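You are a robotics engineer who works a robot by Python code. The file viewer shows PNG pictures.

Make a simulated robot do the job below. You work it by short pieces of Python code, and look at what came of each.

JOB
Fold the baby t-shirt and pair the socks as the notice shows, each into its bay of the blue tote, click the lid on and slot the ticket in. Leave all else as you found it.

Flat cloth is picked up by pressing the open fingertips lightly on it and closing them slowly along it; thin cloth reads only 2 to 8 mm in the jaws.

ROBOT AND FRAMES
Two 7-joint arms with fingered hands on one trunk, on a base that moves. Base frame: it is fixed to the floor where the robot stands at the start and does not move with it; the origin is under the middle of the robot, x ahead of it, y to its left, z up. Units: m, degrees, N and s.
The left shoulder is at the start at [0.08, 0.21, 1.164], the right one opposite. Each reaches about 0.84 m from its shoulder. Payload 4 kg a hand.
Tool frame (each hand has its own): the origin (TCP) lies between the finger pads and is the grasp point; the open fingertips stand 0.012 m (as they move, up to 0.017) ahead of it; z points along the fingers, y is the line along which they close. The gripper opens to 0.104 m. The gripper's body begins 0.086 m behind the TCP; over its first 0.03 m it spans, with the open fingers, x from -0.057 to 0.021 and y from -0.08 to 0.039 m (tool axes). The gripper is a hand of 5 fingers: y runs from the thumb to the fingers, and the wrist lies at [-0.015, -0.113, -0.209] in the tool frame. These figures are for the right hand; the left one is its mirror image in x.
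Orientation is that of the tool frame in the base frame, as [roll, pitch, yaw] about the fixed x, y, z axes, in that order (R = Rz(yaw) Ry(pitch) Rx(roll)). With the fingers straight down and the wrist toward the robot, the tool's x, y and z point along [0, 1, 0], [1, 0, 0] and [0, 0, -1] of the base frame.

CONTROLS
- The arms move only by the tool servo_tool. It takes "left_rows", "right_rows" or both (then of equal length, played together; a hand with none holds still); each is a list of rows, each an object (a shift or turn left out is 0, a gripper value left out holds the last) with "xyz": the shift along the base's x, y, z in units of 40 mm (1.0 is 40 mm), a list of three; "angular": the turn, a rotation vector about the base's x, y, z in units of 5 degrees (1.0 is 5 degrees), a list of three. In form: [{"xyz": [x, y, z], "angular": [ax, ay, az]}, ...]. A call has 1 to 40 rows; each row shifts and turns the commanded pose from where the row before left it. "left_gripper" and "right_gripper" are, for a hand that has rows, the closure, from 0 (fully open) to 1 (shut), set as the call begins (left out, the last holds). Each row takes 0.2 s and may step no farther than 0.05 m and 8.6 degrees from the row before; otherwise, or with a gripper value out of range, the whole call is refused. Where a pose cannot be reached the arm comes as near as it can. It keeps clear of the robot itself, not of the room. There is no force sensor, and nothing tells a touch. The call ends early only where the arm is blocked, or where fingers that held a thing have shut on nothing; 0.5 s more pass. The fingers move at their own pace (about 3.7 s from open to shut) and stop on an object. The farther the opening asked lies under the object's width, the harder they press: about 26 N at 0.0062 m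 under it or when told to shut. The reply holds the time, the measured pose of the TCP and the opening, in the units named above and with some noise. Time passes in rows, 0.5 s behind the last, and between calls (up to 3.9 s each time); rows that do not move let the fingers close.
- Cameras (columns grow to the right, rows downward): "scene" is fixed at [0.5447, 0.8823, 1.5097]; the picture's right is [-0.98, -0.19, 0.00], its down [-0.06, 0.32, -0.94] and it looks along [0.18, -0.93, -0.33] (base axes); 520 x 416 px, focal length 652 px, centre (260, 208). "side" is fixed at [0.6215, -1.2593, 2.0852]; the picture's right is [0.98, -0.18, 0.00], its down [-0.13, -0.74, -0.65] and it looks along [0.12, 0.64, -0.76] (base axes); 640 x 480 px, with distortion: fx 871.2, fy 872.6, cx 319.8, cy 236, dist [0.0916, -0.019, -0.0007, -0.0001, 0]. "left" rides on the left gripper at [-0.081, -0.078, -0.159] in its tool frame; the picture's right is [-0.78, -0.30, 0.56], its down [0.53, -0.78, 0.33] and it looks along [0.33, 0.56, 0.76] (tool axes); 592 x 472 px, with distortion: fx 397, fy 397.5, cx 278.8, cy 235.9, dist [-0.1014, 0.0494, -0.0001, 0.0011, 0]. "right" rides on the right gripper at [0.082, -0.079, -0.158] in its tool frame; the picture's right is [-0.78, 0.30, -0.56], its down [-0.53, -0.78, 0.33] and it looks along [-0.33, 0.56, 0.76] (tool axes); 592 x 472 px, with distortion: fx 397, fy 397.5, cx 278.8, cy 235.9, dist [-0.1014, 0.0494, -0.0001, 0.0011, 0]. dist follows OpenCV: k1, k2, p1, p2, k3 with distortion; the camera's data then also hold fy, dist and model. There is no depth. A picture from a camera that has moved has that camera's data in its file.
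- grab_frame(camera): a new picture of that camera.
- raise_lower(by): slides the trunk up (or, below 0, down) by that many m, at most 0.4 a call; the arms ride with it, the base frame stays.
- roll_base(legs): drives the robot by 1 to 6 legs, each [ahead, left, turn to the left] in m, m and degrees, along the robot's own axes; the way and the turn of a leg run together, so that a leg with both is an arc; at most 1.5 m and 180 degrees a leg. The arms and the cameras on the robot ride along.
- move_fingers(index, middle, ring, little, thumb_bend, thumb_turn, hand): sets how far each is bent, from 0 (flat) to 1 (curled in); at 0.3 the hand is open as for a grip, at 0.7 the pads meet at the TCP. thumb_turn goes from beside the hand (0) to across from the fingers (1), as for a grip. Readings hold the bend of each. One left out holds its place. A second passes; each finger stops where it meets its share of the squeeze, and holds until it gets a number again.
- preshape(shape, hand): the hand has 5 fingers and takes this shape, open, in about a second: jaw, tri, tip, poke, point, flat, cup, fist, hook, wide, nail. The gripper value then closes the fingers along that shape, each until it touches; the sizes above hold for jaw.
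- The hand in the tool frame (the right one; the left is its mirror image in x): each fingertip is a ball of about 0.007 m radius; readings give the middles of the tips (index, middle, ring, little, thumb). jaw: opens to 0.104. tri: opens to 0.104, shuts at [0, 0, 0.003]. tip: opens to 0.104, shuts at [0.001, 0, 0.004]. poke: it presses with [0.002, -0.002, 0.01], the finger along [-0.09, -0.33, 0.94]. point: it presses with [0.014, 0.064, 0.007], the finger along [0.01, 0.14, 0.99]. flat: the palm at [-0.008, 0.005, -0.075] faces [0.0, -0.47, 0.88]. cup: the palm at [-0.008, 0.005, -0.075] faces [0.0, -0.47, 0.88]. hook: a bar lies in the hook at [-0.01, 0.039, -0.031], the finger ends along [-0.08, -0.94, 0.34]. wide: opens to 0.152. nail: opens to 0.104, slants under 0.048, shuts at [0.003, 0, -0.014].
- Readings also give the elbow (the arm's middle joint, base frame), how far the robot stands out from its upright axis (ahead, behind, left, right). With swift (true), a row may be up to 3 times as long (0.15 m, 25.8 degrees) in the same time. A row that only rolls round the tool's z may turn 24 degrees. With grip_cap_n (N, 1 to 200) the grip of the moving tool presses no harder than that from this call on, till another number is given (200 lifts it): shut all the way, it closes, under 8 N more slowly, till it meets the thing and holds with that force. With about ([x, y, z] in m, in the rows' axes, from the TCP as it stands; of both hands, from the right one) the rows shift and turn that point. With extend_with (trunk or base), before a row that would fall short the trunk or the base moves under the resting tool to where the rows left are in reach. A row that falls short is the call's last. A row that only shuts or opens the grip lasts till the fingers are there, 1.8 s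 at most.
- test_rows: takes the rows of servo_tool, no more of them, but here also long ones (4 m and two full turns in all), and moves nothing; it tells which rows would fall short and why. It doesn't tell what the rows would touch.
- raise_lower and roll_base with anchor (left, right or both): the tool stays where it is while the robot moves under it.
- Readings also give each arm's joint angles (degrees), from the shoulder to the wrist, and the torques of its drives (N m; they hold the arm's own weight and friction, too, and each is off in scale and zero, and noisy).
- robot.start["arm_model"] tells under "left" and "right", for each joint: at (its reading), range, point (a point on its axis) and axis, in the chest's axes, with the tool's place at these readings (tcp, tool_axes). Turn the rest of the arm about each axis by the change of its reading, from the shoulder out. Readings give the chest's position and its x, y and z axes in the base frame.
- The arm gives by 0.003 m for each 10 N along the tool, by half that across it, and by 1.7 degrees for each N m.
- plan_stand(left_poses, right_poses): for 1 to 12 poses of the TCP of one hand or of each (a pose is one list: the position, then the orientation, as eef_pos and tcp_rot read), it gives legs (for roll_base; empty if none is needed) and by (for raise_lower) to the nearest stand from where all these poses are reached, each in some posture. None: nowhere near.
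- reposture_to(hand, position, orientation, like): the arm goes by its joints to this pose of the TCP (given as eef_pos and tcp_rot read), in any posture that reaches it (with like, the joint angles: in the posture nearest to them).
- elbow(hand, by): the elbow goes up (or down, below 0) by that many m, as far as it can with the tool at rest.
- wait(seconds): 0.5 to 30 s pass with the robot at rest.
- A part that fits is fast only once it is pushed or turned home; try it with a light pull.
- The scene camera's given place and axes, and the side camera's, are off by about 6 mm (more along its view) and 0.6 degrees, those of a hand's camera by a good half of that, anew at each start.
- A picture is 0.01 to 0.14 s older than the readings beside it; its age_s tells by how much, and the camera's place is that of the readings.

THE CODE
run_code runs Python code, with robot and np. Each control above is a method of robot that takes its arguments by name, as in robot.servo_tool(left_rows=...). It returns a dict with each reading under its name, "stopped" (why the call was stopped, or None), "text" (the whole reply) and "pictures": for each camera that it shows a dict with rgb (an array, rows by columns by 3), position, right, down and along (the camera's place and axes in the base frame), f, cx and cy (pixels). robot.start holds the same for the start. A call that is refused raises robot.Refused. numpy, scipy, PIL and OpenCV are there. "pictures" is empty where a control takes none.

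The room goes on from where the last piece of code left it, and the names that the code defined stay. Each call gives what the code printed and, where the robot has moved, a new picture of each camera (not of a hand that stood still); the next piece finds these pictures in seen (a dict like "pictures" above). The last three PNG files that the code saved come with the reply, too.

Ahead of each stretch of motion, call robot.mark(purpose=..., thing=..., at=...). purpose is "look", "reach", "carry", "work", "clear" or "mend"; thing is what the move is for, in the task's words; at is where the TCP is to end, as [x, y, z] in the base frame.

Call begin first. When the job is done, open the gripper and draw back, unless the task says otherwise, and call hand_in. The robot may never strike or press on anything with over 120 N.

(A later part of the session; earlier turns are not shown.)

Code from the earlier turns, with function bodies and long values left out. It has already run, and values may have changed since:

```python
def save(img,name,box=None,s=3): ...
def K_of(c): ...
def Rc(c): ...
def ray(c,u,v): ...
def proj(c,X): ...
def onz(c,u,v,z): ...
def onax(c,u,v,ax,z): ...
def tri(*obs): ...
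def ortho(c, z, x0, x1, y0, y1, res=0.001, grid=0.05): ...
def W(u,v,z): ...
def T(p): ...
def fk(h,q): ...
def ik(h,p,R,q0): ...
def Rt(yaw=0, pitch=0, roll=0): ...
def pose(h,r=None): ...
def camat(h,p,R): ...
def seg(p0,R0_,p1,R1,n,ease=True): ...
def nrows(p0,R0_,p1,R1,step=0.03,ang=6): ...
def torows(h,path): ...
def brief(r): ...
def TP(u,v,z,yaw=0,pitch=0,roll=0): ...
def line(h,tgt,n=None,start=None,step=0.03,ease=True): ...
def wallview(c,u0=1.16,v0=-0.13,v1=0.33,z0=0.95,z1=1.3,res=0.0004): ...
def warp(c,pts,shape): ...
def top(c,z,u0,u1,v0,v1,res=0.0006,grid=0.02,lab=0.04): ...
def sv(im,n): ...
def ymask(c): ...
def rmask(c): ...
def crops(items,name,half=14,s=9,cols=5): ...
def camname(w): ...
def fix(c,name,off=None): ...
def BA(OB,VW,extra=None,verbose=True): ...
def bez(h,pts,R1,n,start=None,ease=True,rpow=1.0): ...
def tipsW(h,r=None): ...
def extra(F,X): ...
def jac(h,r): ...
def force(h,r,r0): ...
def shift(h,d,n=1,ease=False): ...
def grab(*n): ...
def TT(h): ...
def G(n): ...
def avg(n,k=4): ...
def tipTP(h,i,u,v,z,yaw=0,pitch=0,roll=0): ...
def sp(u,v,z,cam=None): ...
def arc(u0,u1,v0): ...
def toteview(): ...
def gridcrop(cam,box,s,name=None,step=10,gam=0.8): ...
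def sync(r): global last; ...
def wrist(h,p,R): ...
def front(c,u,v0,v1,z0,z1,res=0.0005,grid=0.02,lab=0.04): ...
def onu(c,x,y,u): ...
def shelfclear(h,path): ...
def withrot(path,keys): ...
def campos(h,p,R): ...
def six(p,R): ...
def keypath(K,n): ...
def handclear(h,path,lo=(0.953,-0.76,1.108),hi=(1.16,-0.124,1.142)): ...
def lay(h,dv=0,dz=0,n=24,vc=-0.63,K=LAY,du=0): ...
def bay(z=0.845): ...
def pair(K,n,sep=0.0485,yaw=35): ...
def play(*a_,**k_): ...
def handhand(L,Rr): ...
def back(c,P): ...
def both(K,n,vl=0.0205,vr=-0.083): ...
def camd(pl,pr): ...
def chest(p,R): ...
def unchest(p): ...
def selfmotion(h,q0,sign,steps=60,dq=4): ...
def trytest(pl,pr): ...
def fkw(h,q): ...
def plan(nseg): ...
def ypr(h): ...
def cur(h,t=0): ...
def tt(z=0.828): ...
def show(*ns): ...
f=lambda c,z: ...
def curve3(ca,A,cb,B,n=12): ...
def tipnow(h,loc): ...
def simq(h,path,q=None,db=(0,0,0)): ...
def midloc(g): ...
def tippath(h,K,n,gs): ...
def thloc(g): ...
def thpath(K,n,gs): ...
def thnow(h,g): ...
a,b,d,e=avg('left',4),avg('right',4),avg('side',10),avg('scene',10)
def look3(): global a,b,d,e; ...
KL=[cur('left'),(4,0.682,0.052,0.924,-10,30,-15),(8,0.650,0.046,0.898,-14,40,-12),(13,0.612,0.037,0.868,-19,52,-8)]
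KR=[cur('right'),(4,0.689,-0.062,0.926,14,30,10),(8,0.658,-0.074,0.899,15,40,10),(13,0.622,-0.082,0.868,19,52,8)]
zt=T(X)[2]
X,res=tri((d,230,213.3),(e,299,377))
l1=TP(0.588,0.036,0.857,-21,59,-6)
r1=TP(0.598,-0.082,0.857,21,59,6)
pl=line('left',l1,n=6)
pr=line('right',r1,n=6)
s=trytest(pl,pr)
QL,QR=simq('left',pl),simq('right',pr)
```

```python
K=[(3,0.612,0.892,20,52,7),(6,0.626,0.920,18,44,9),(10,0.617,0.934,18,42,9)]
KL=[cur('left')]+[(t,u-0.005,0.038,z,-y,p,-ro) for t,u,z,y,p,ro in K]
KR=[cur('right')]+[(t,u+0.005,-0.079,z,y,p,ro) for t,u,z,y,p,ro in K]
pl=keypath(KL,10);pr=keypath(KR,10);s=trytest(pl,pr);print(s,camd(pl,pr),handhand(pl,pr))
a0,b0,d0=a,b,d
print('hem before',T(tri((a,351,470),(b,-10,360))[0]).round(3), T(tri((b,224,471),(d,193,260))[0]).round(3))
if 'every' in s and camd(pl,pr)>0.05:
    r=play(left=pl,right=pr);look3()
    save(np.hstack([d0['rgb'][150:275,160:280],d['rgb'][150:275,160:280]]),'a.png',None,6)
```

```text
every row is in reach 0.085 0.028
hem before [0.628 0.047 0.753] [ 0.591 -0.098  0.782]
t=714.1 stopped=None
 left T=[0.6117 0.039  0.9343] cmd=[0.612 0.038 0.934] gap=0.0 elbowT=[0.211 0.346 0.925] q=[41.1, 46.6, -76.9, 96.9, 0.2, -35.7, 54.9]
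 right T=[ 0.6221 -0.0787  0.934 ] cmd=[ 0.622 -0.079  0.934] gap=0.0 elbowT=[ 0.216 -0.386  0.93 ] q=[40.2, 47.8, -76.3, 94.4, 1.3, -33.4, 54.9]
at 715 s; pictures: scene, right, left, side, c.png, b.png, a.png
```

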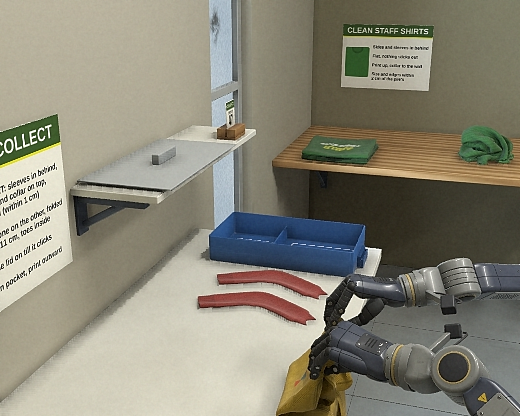

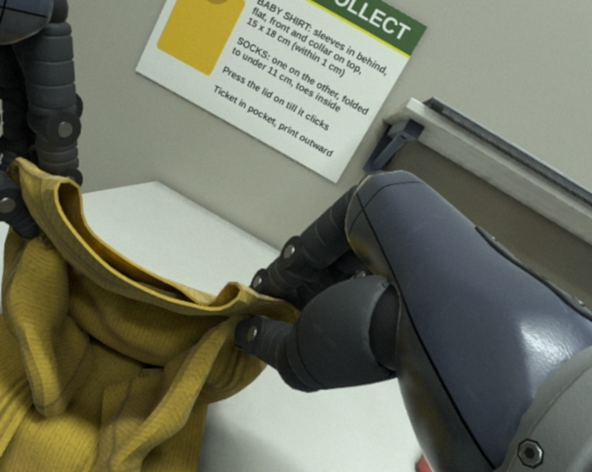

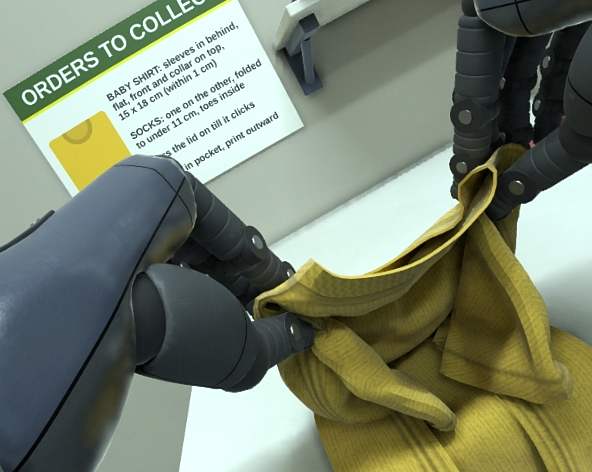

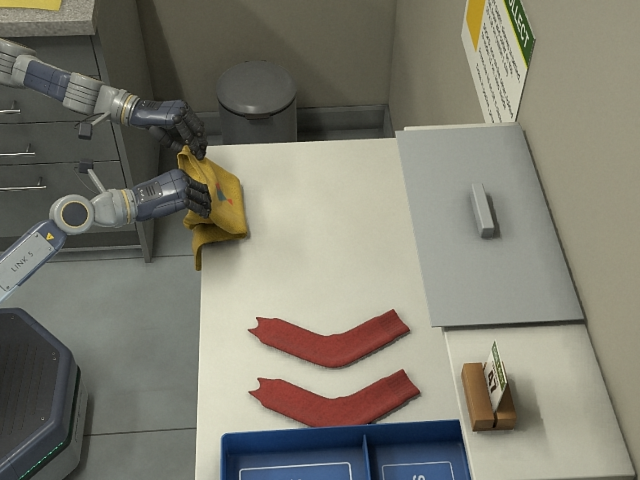

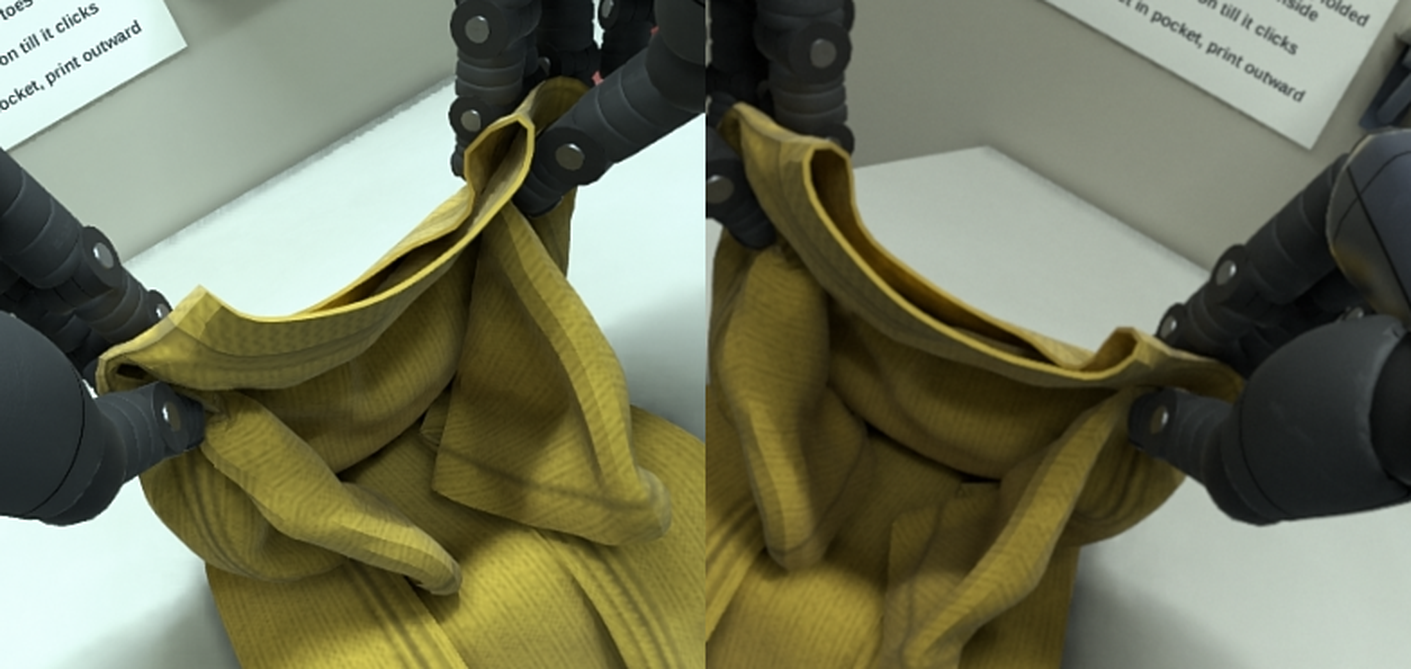

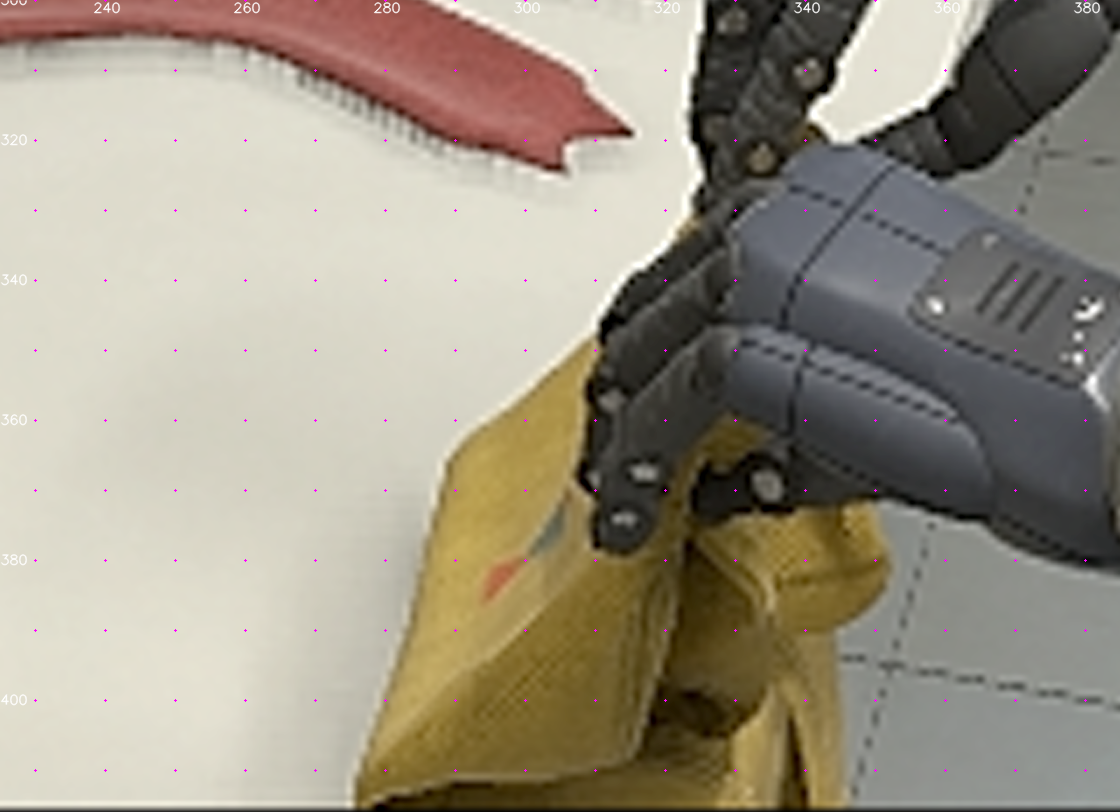

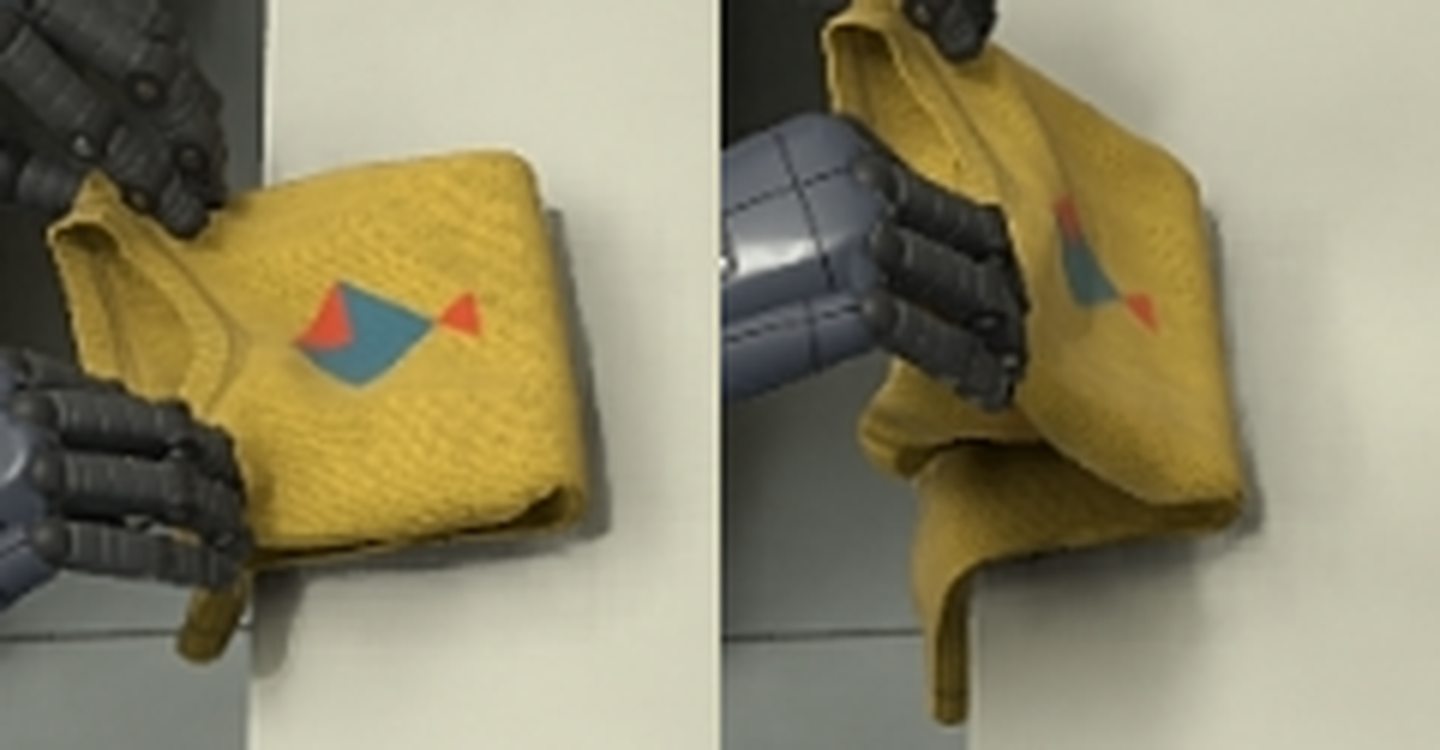

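```python
K=[(4,0.660,0.942,19,36,9),(9,0.730,0.948,20,30,8),(16,0.795,0.952,20,30,8)]
KL=[cur('left')]+[(t,u,0.036,z,-y,p,-ro) for t,u,z,y,p,ro in K]
KR=[cur('right')]+[(t,u,-0.080,z,y,p,ro) for t,u,z,y,p,ro in K]
pl=keypath(KL,16);pr=keypath(KR,16);s=trytest(pl,pr);print(s,camd(pl,pr),handhand(pl,pr),handclear('right',pr))
QL,QR=simq('left',pl),simq('right',pr);print(QL[-1].round(0),QR[-1].round(0))
if 'every' in s and camd(pl,pr)>0.05:
    robot.mark(purpose="mend",thing="baby t-shirt",at=pr[-1][0].tolist())
    r=play(left=pl,right=pr);look3()
    gridcrop(d,(175,130,335,275),6.5,'a.png',step=5);gridcrop(e,(195,290,365,416),7,'b.png',step=10)
```

```text
every row is in reach 0.087 0.03 0.157
[ 12.  79. -78.  37.  74. -22.   9.   0.] [ 13.  80. -78.  37.  76. -21.   7.   0.]
t=719.3 stopped=None
 left T=[0.7962 0.0366 0.9521] cmd=[0.795 0.036 0.952] gap=0.0 elbowT=[0.346 0.276 1.085] q=[12.8, 81.0, -82.0, 37.1, 76.0, -20.2, 10.8]
 right T=[ 0.7956 -0.0797  0.9515] cmd=[ 0.795 -0.08   0.952] gap=0.0 elbowT=[ 0.345 -0.317  1.088] q=[13.4, 81.4, -83.7, 37.1, 80.4, -19.4, 8.1]
at 719 s; pictures: scene, right, left, side, c.png, a.png, b.png
```

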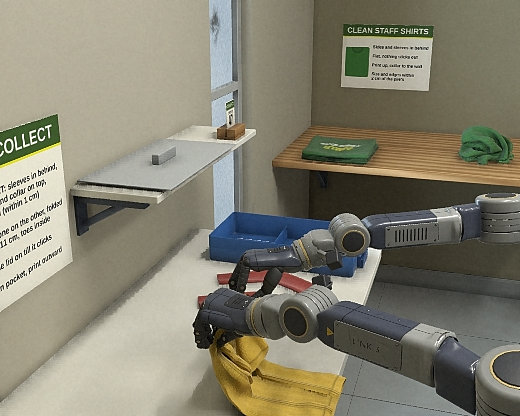

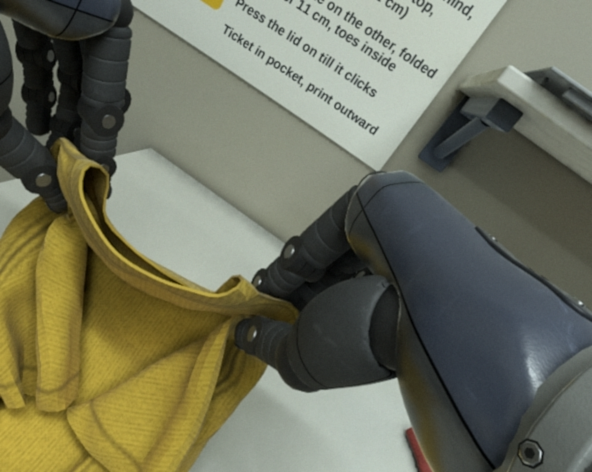

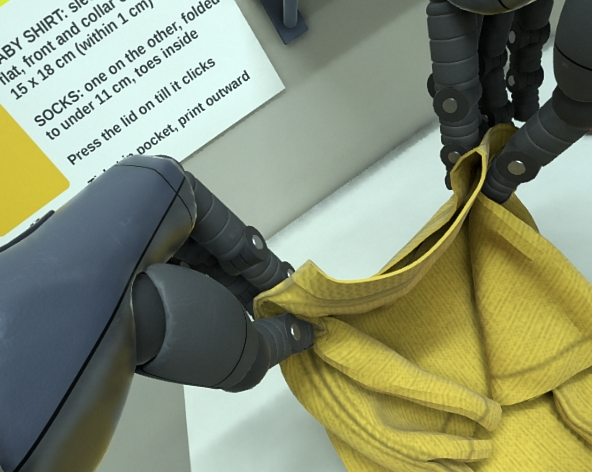

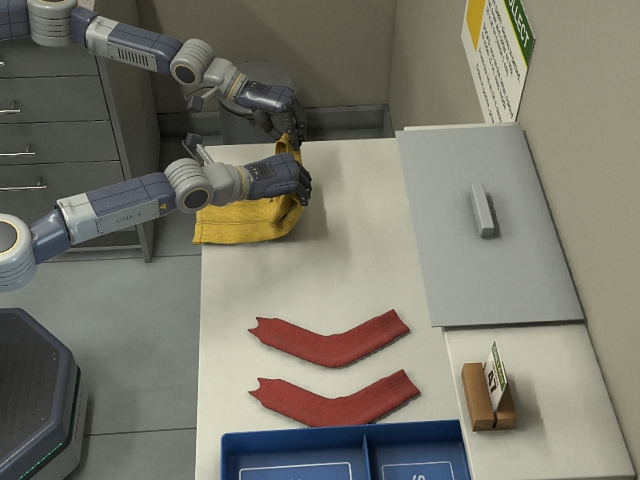

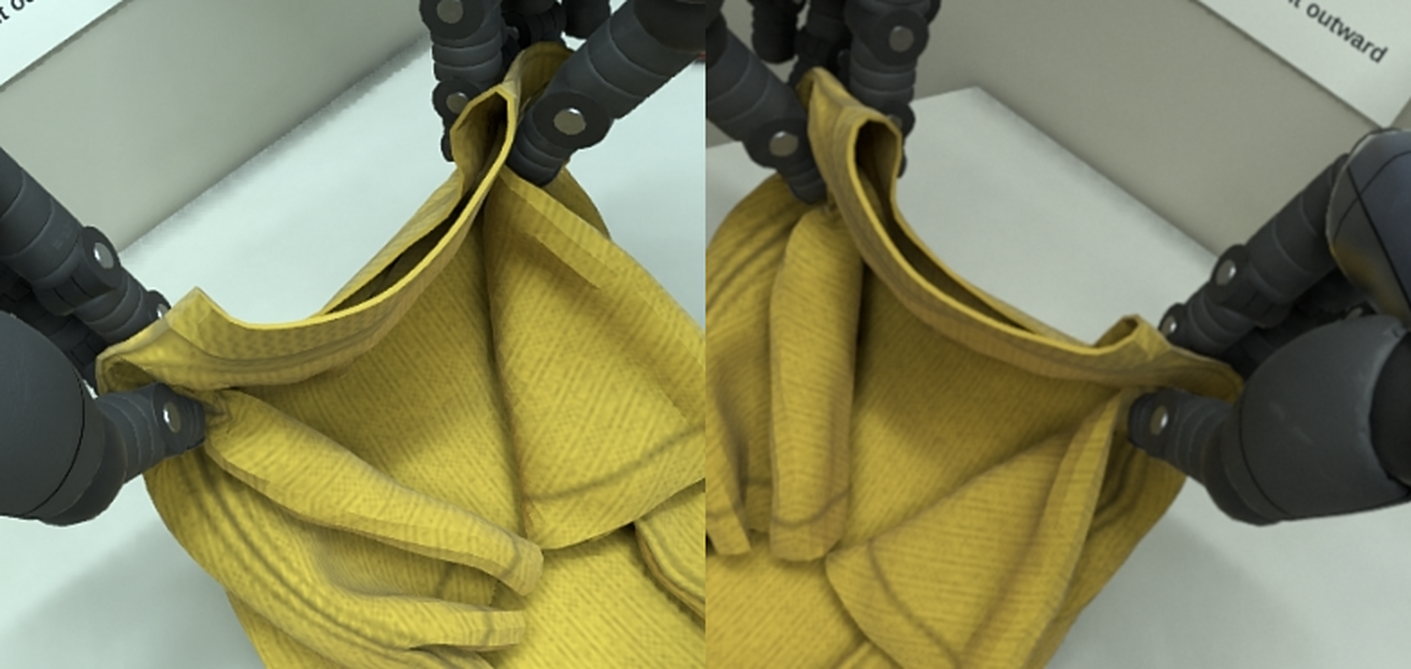

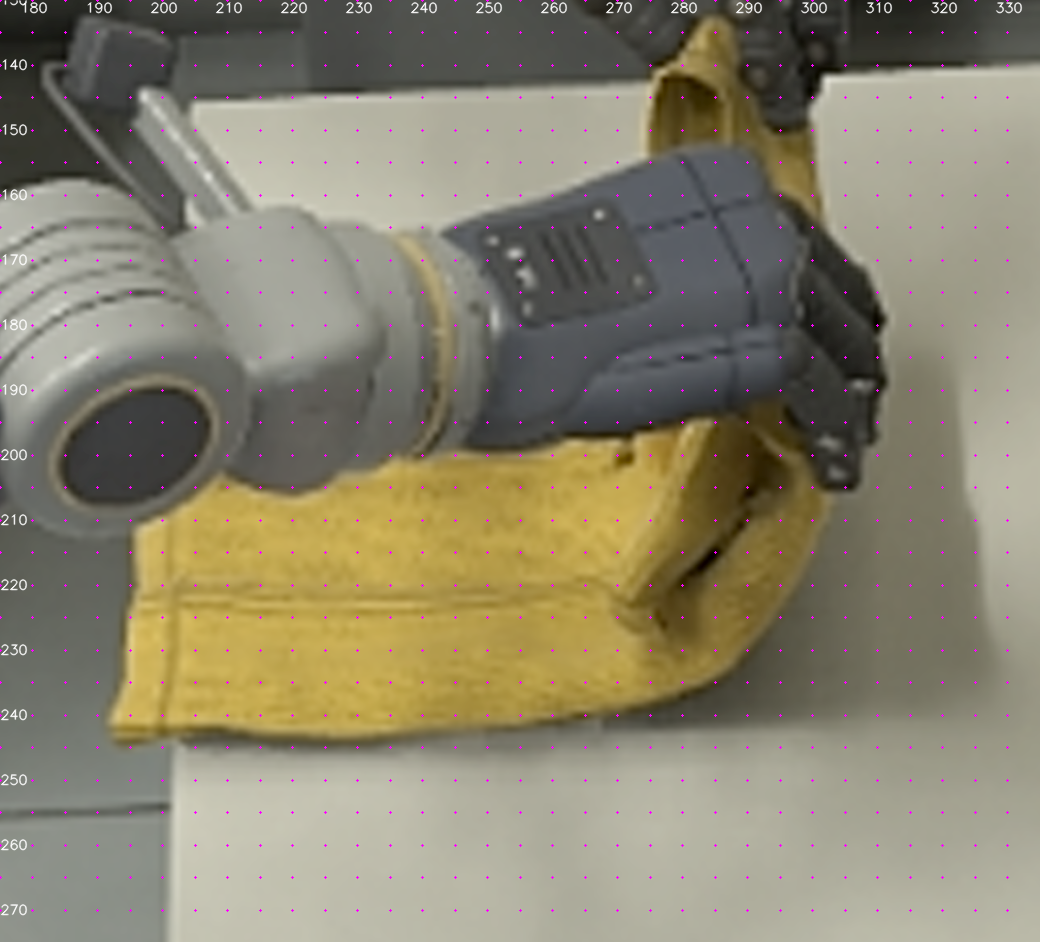

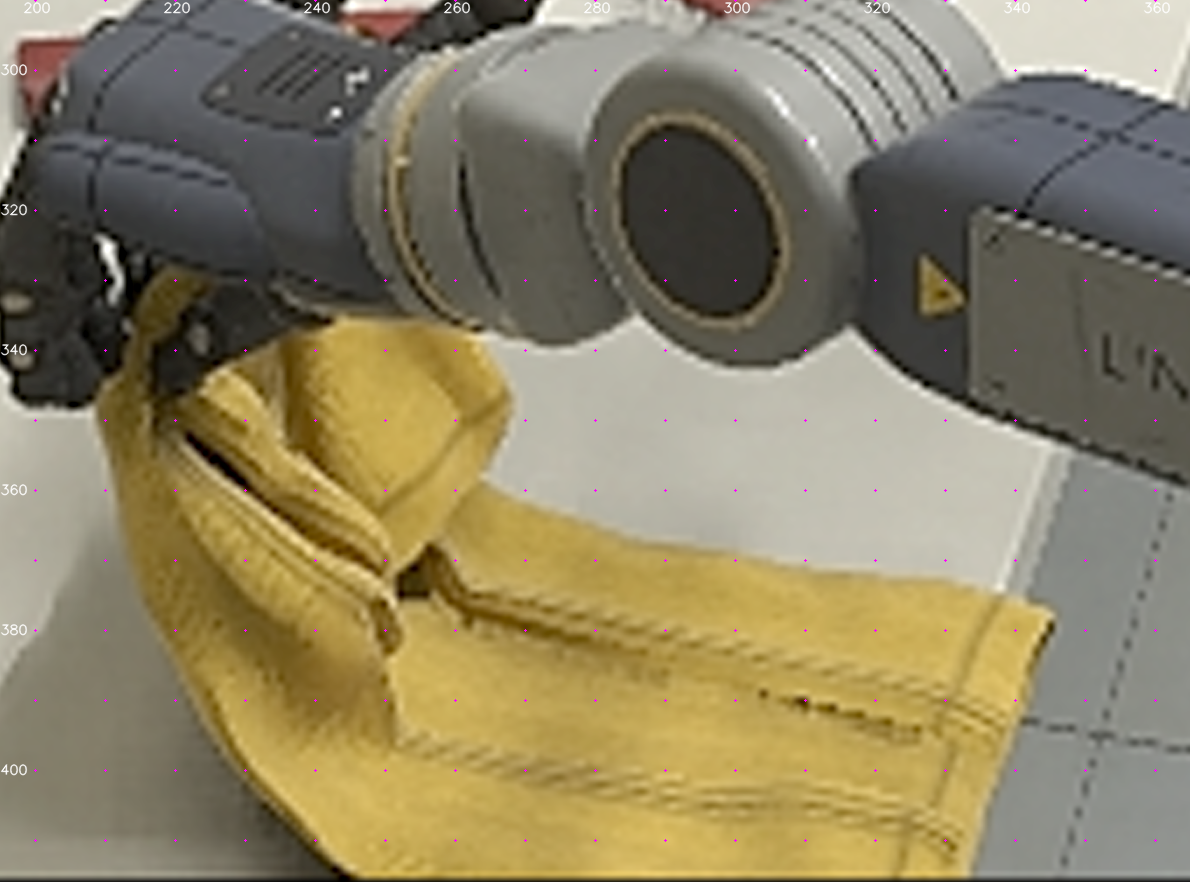

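```python
KL=[cur('left'),(2,0.808,0.037,0.953,-19,30,-9),(6,0.778,0.046,0.958,-10,26,-15),(11,0.728,0.050,0.954,-8,24,-16),(15,0.694,0.049,0.931,-10,30,-15),(19,0.659,0.043,0.905,-14,40,-12)]
KR=[cur('right'),(2,0.808,-0.079,0.953,20,30,8),(6,0.780,-0.066,0.959,16,26,9),(11,0.730,-0.061,0.955,14,24,9),(15,0.697,-0.065,0.932,14,30,10),(19,0.662,-0.075,0.906,15,40,10)]
pl=keypath(KL,19);pr=keypath(KR,19);s=trytest(pl,pr);print(s,camd(pl,pr),handhand(pl,pr))
if 'every' in s and camd(pl,pr)>0.05:
    robot.mark(purpose="work",thing="baby t-shirt",at=W(0.62,-0.08,0.87).tolist())
    r=play(left=pl,right=pr);look3()
    gridcrop(d,(175,140,305,265),7.5,'a.png',step=5)
```

```text
every row is in reach 0.056 -0.002
t=724.2 stopped=None
 left T=[0.659  0.0435 0.9053] cmd=[0.659 0.043 0.905] gap=0.0 elbowT=[0.256 0.358 0.977] q=[36.4, 58.7, -86.2, 84.2, -7.3, -32.6, 81.2]
 right T=[ 0.6621 -0.0748  0.9057] cmd=[ 0.662 -0.075  0.906] gap=0.0 elbowT=[ 0.263 -0.394  0.985] q=[34.9, 60.3, -86.9, 83.0, -6.5, -32.0, 80.7]
at 724 s; pictures: scene, right, left, side, c.png, b.png, a.png
```

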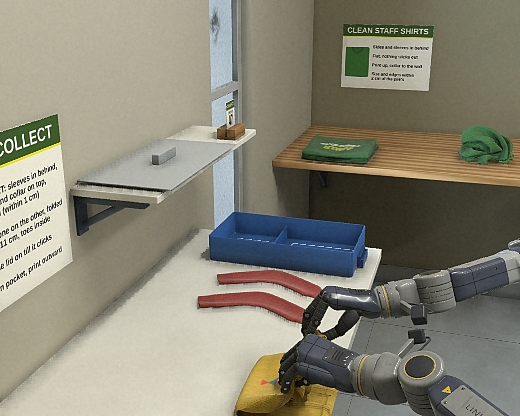

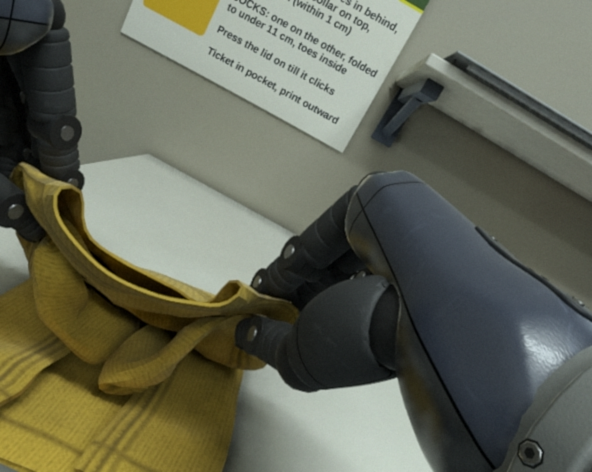

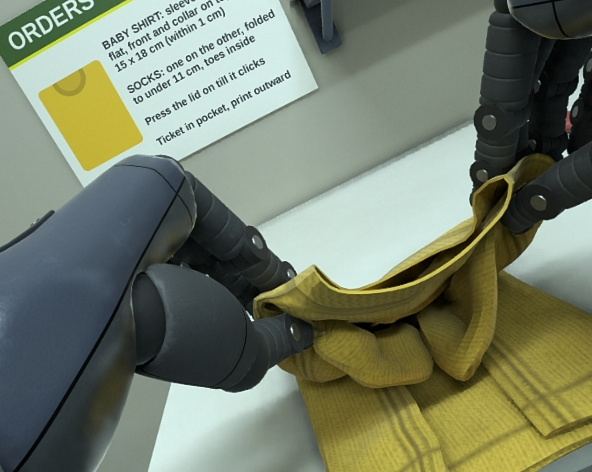

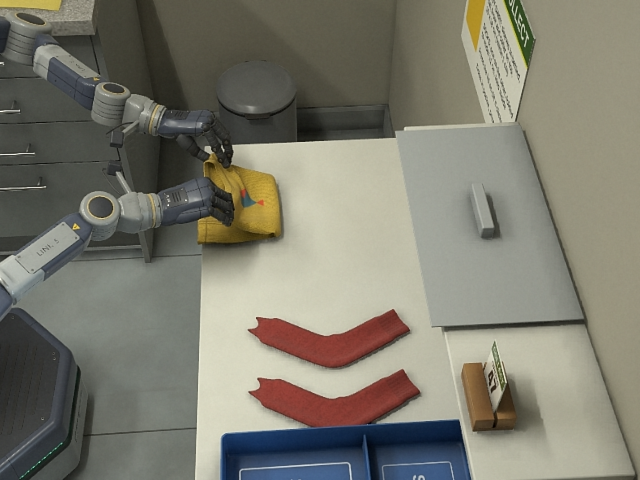

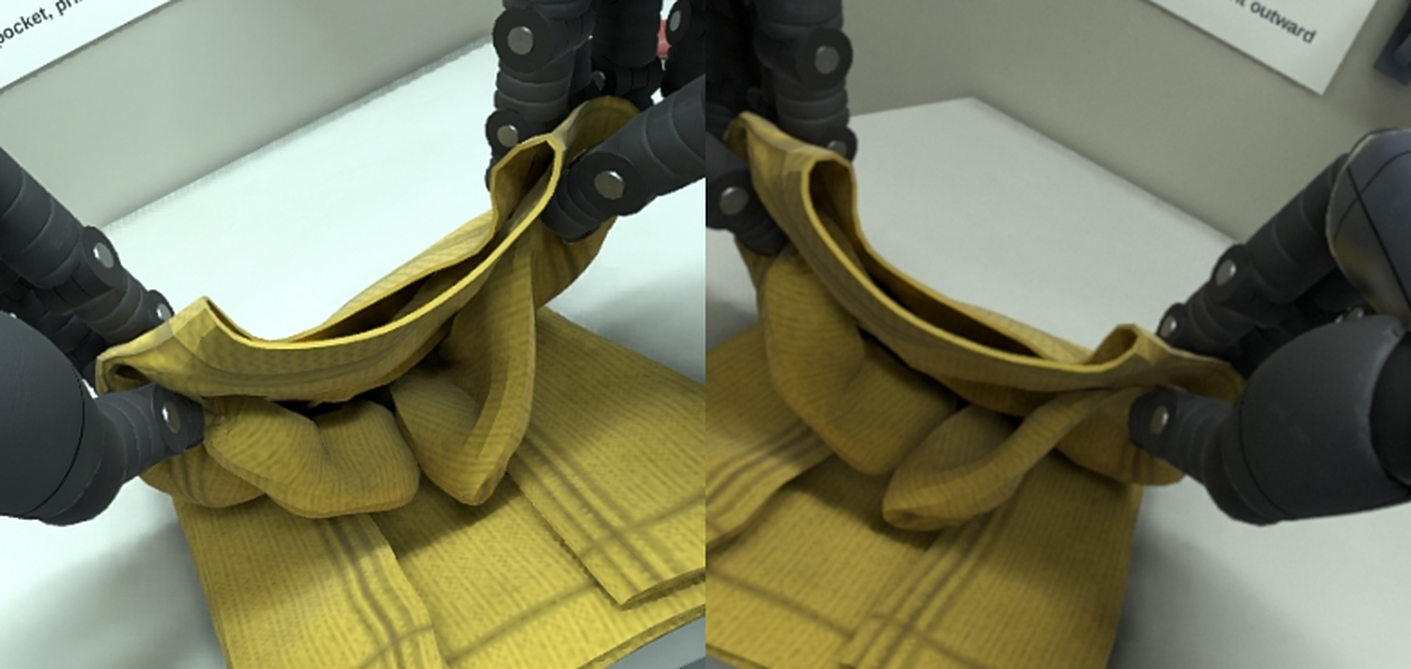

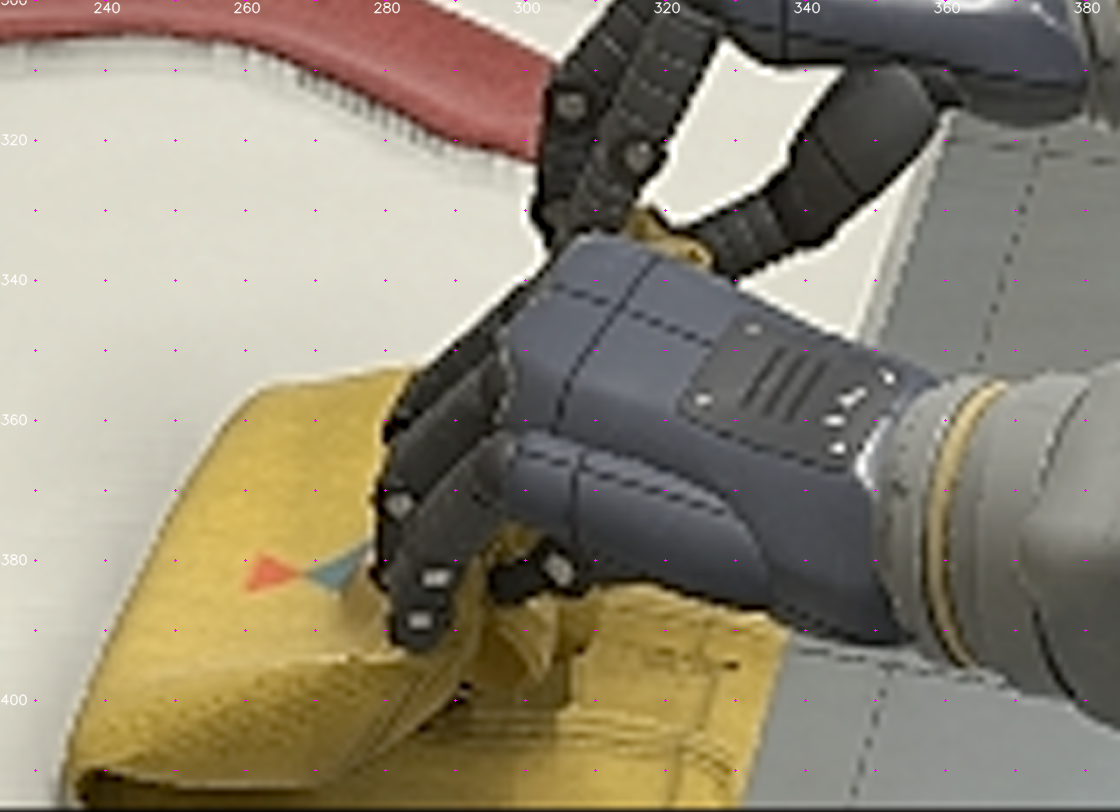

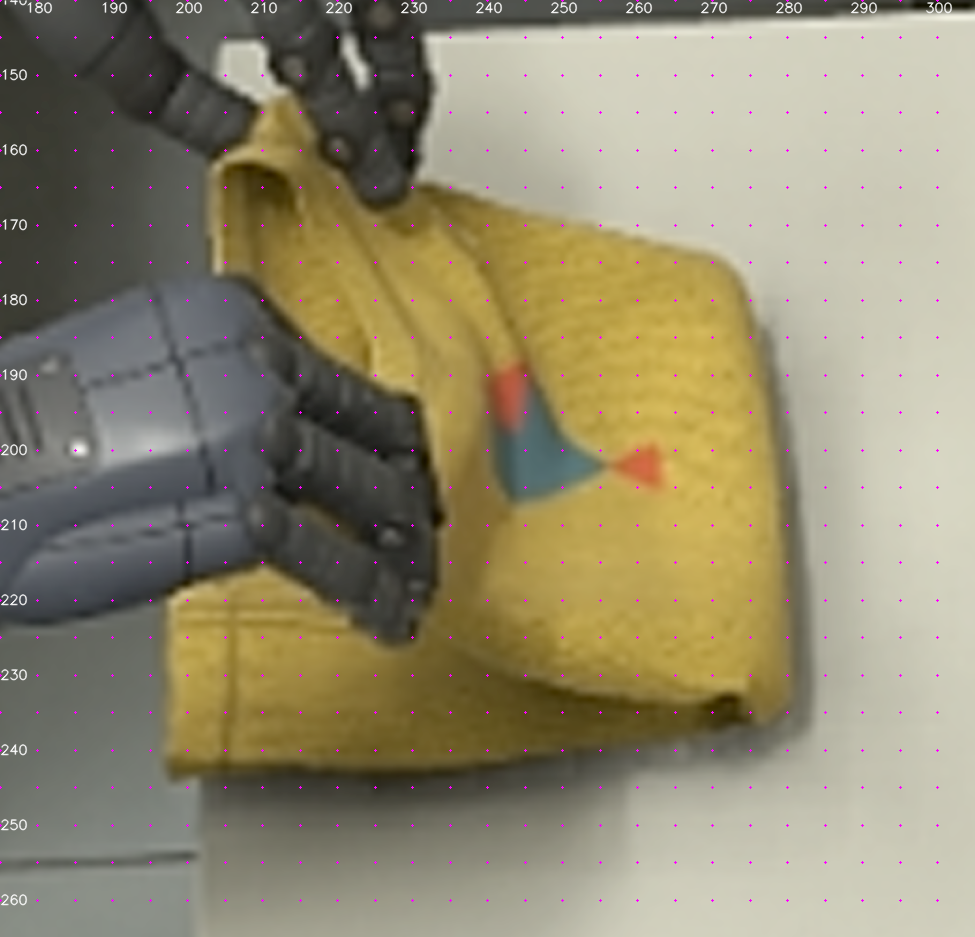

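```python
KL=[cur('left'),(4,0.633,0.040,0.899,-16,46,-11),(8,0.617,0.037,0.886,-18,51,-9)]
KR=[cur('right'),(4,0.638,-0.079,0.900,16,46,10),(8,0.622,-0.081,0.887,18,51,9)]
pl=keypath(KL,8);pr=keypath(KR,8);s=trytest(pl,pr);print(s,camd(pl,pr),handhand(pl,pr))
if 'every' in s and camd(pl,pr)>0.05:
    r=play(left=pl,right=pr);look3()
    sv(top(d,0.84,0.55,0.79,-0.13,0.09,res=0.00028),'a.png')
```

```text
every row is in reach 0.072 0.015
t=726.4 stopped=None
 left T=[0.6169 0.0372 0.8862] cmd=[0.617 0.037 0.886] gap=0.0 elbowT=[0.177 0.329 0.894] q=[44.1, 37.1, -82.7, 89.1, -38.5, -21.9, 83.8]
 right T=[ 0.6218 -0.081   0.8872] cmd=[ 0.622 -0.081  0.887] gap=0.0 elbowT=[ 0.179 -0.373  0.898] q=[44.3, 38.5, -83.0, 88.1, -39.3, -20.9, 86.3]
at 727 s; pictures: scene, right, left, side, c.png, b.png, a.png
```

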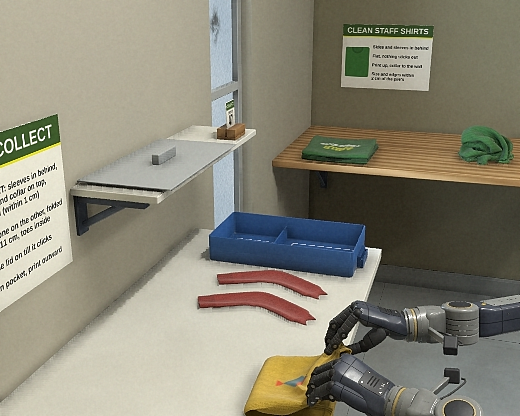

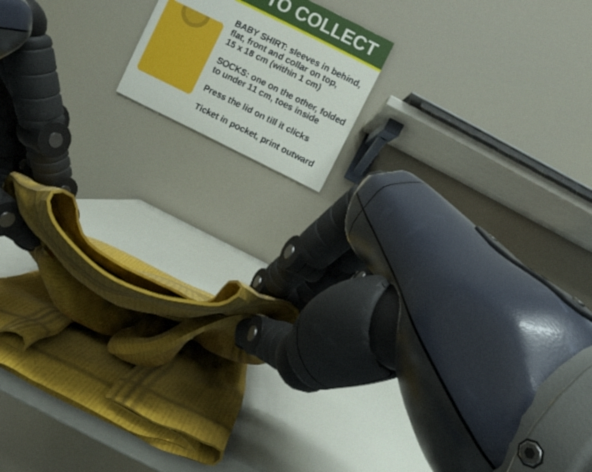

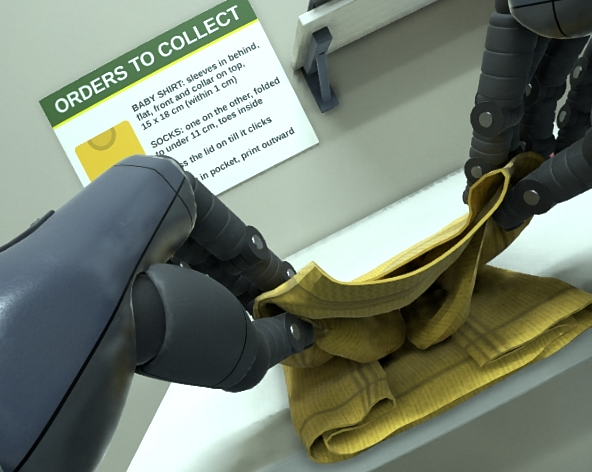

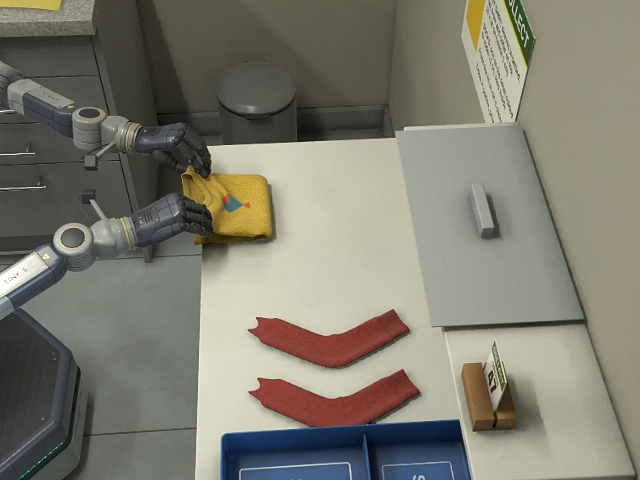

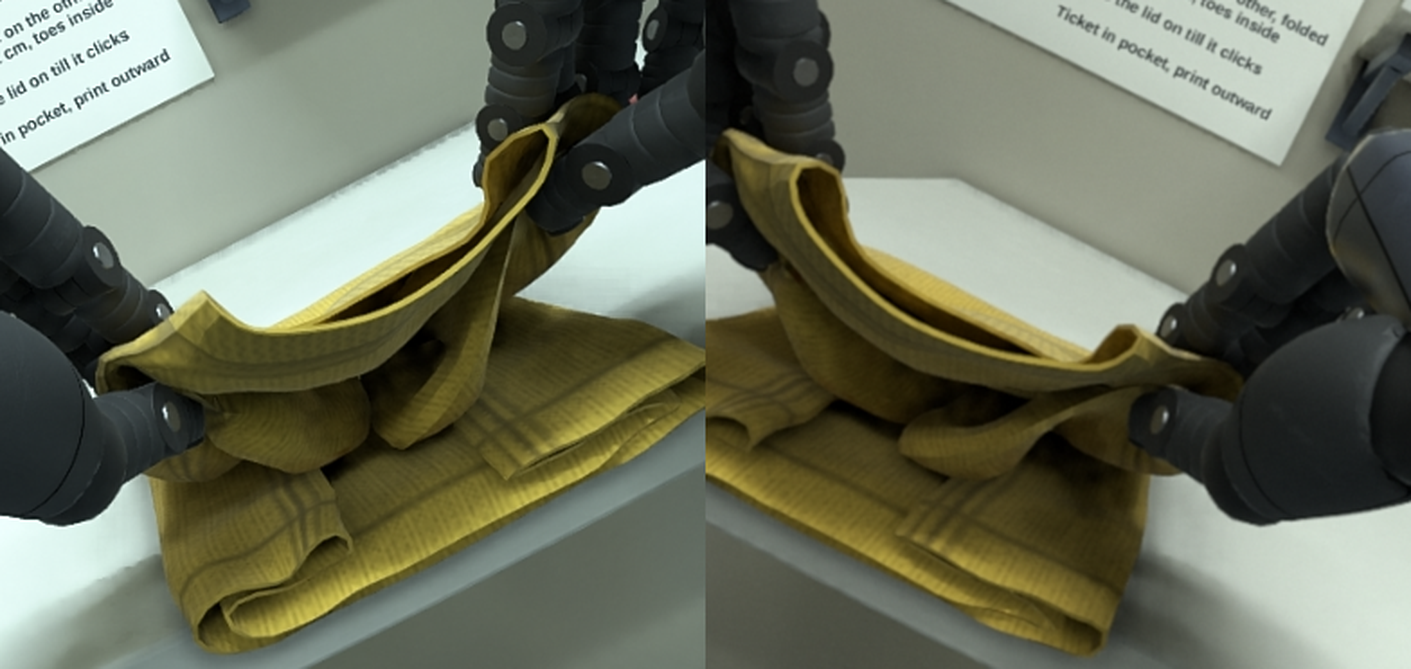

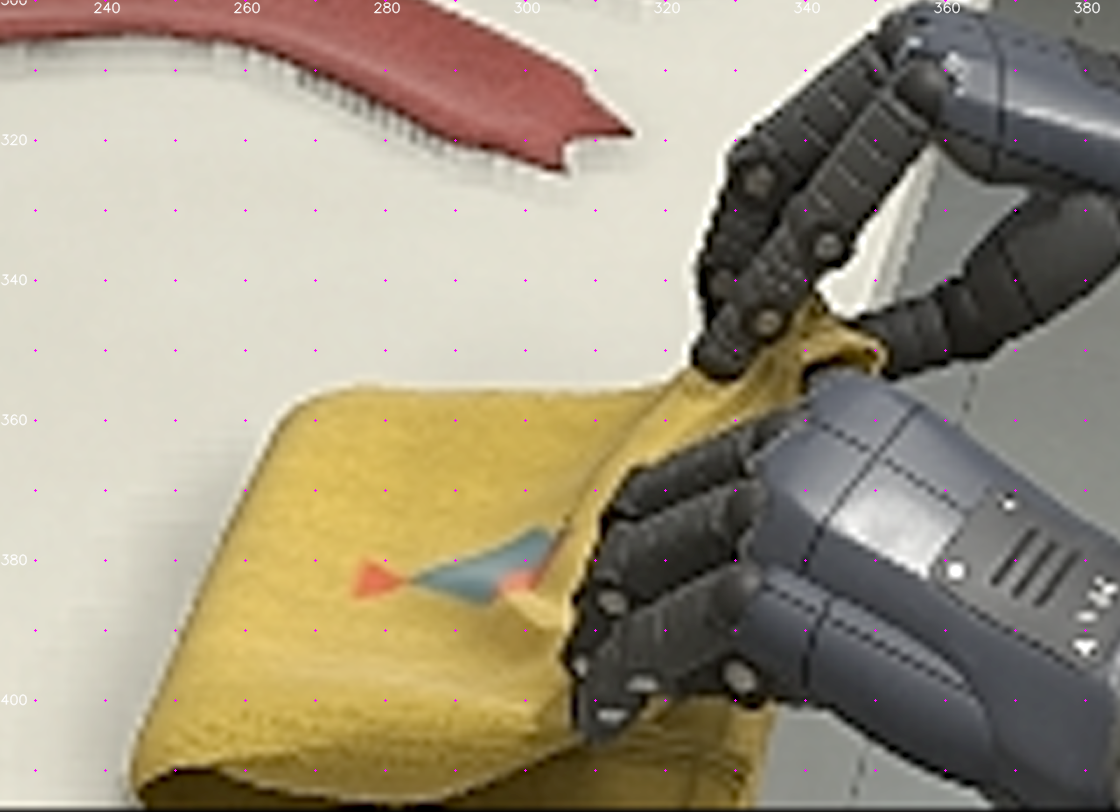

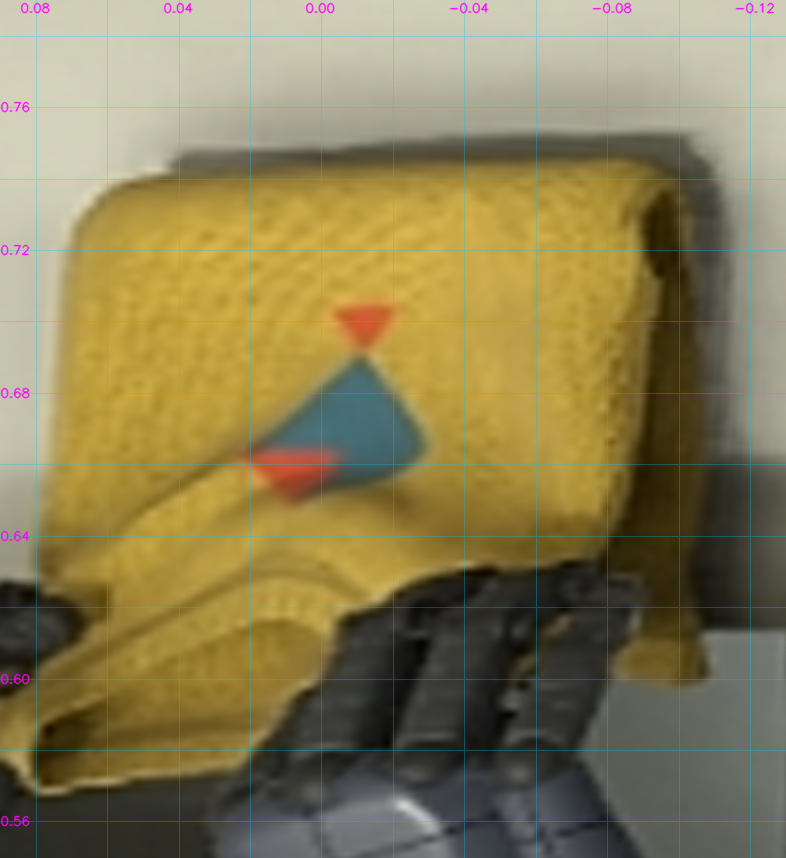

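```python
l1=TP(0.607,0.036,0.861,-20,55,-6);r1=TP(0.612,-0.082,0.861,20,55,6)
pl=line('left',l1,n=5);pr=line('right',r1,n=5)
gs=np.maximum(0.0,1-0.054*np.arange(1,20))
th=lambda P:T(P[0]+P[1]@thloc(1))
KL=[(0,*th(l1),-20,55,-6),(3,0.601,0.037,0.847,-20,55,-6),(6,0.582,0.038,0.838,-20,56,-5),(10,0.569,0.039,0.812,-21,57,-4),(14,0.570,0.039,0.785,-21,58,-3),(19,0.584,0.038,0.768,-21,58,-3)]
KR=[(0,*th(r1),20,55,6),(3,0.606,-0.083,0.847,20,55,6),(6,0.586,-0.084,0.838,20,56,5),(10,0.572,-0.085,0.812,21,57,4),(14,0.573,-0.085,0.785,21,58,3),(19,0.586,-0.083,0.768,21,58,3)]
pl2=thpath(KL,19,gs);pr2=thpath(KR,19,gs)
s=trytest(pl+pl2,pr+pr2);print(s,camd(pl+pl2,pr+pr2),handhand(pl+pl2,pr+pr2))
print([T(p+R@np.array(midloc(g))).round(3).tolist() for (p,R),g in zip(pr2,gs)][::2])
QL,QR=simq('left',pl+pl2),simq('right',pr+pr2);print(QL[:,1].min(),QR[:,1].min(),QL[:,0].max(),QL[-1].round(0))
if 'every' in s and QL[:,1].min()>8 and QR[:,1].min()>8:
    robot.mark(purpose="work",thing="baby t-shirt",at=r1[0].tolist())
    r=play(left=pl,right=pr,quiet=True)
    robot.mark(purpose="reach",thing="baby t-shirt",at=pr2[-1][0].tolist())
    r=play(left=pl2,right=pr2,lg=0,rg=0);look3()
    sv(top(d,0.84,0.53,0.77,-0.13,0.09,res=0.00028),'a.png')
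    for h in('left','right'):print(h,T(tipsW(h)).round(3))
```

```text
every row is in reach 0.081 0.023
[[0.626, -0.09, 0.866], [0.629, -0.089, 0.871], [0.622, -0.088, 0.875], [0.616, -0.087, 0.876], [0.614, -0.085, 0.872], [0.618, -0.084, 0.868], [0.623, -0.082, 0.863], [0.63, -0.08, 0.863], [0.641, -0.077, 0.865], [0.652, -0.075, 0.867]]
7.335200943324928 8.134256267033123 46.12299163092771 [  8.  12. -23.  75. -31.  11.  39.   0.]
at 727 s; pictures: scene, side
```

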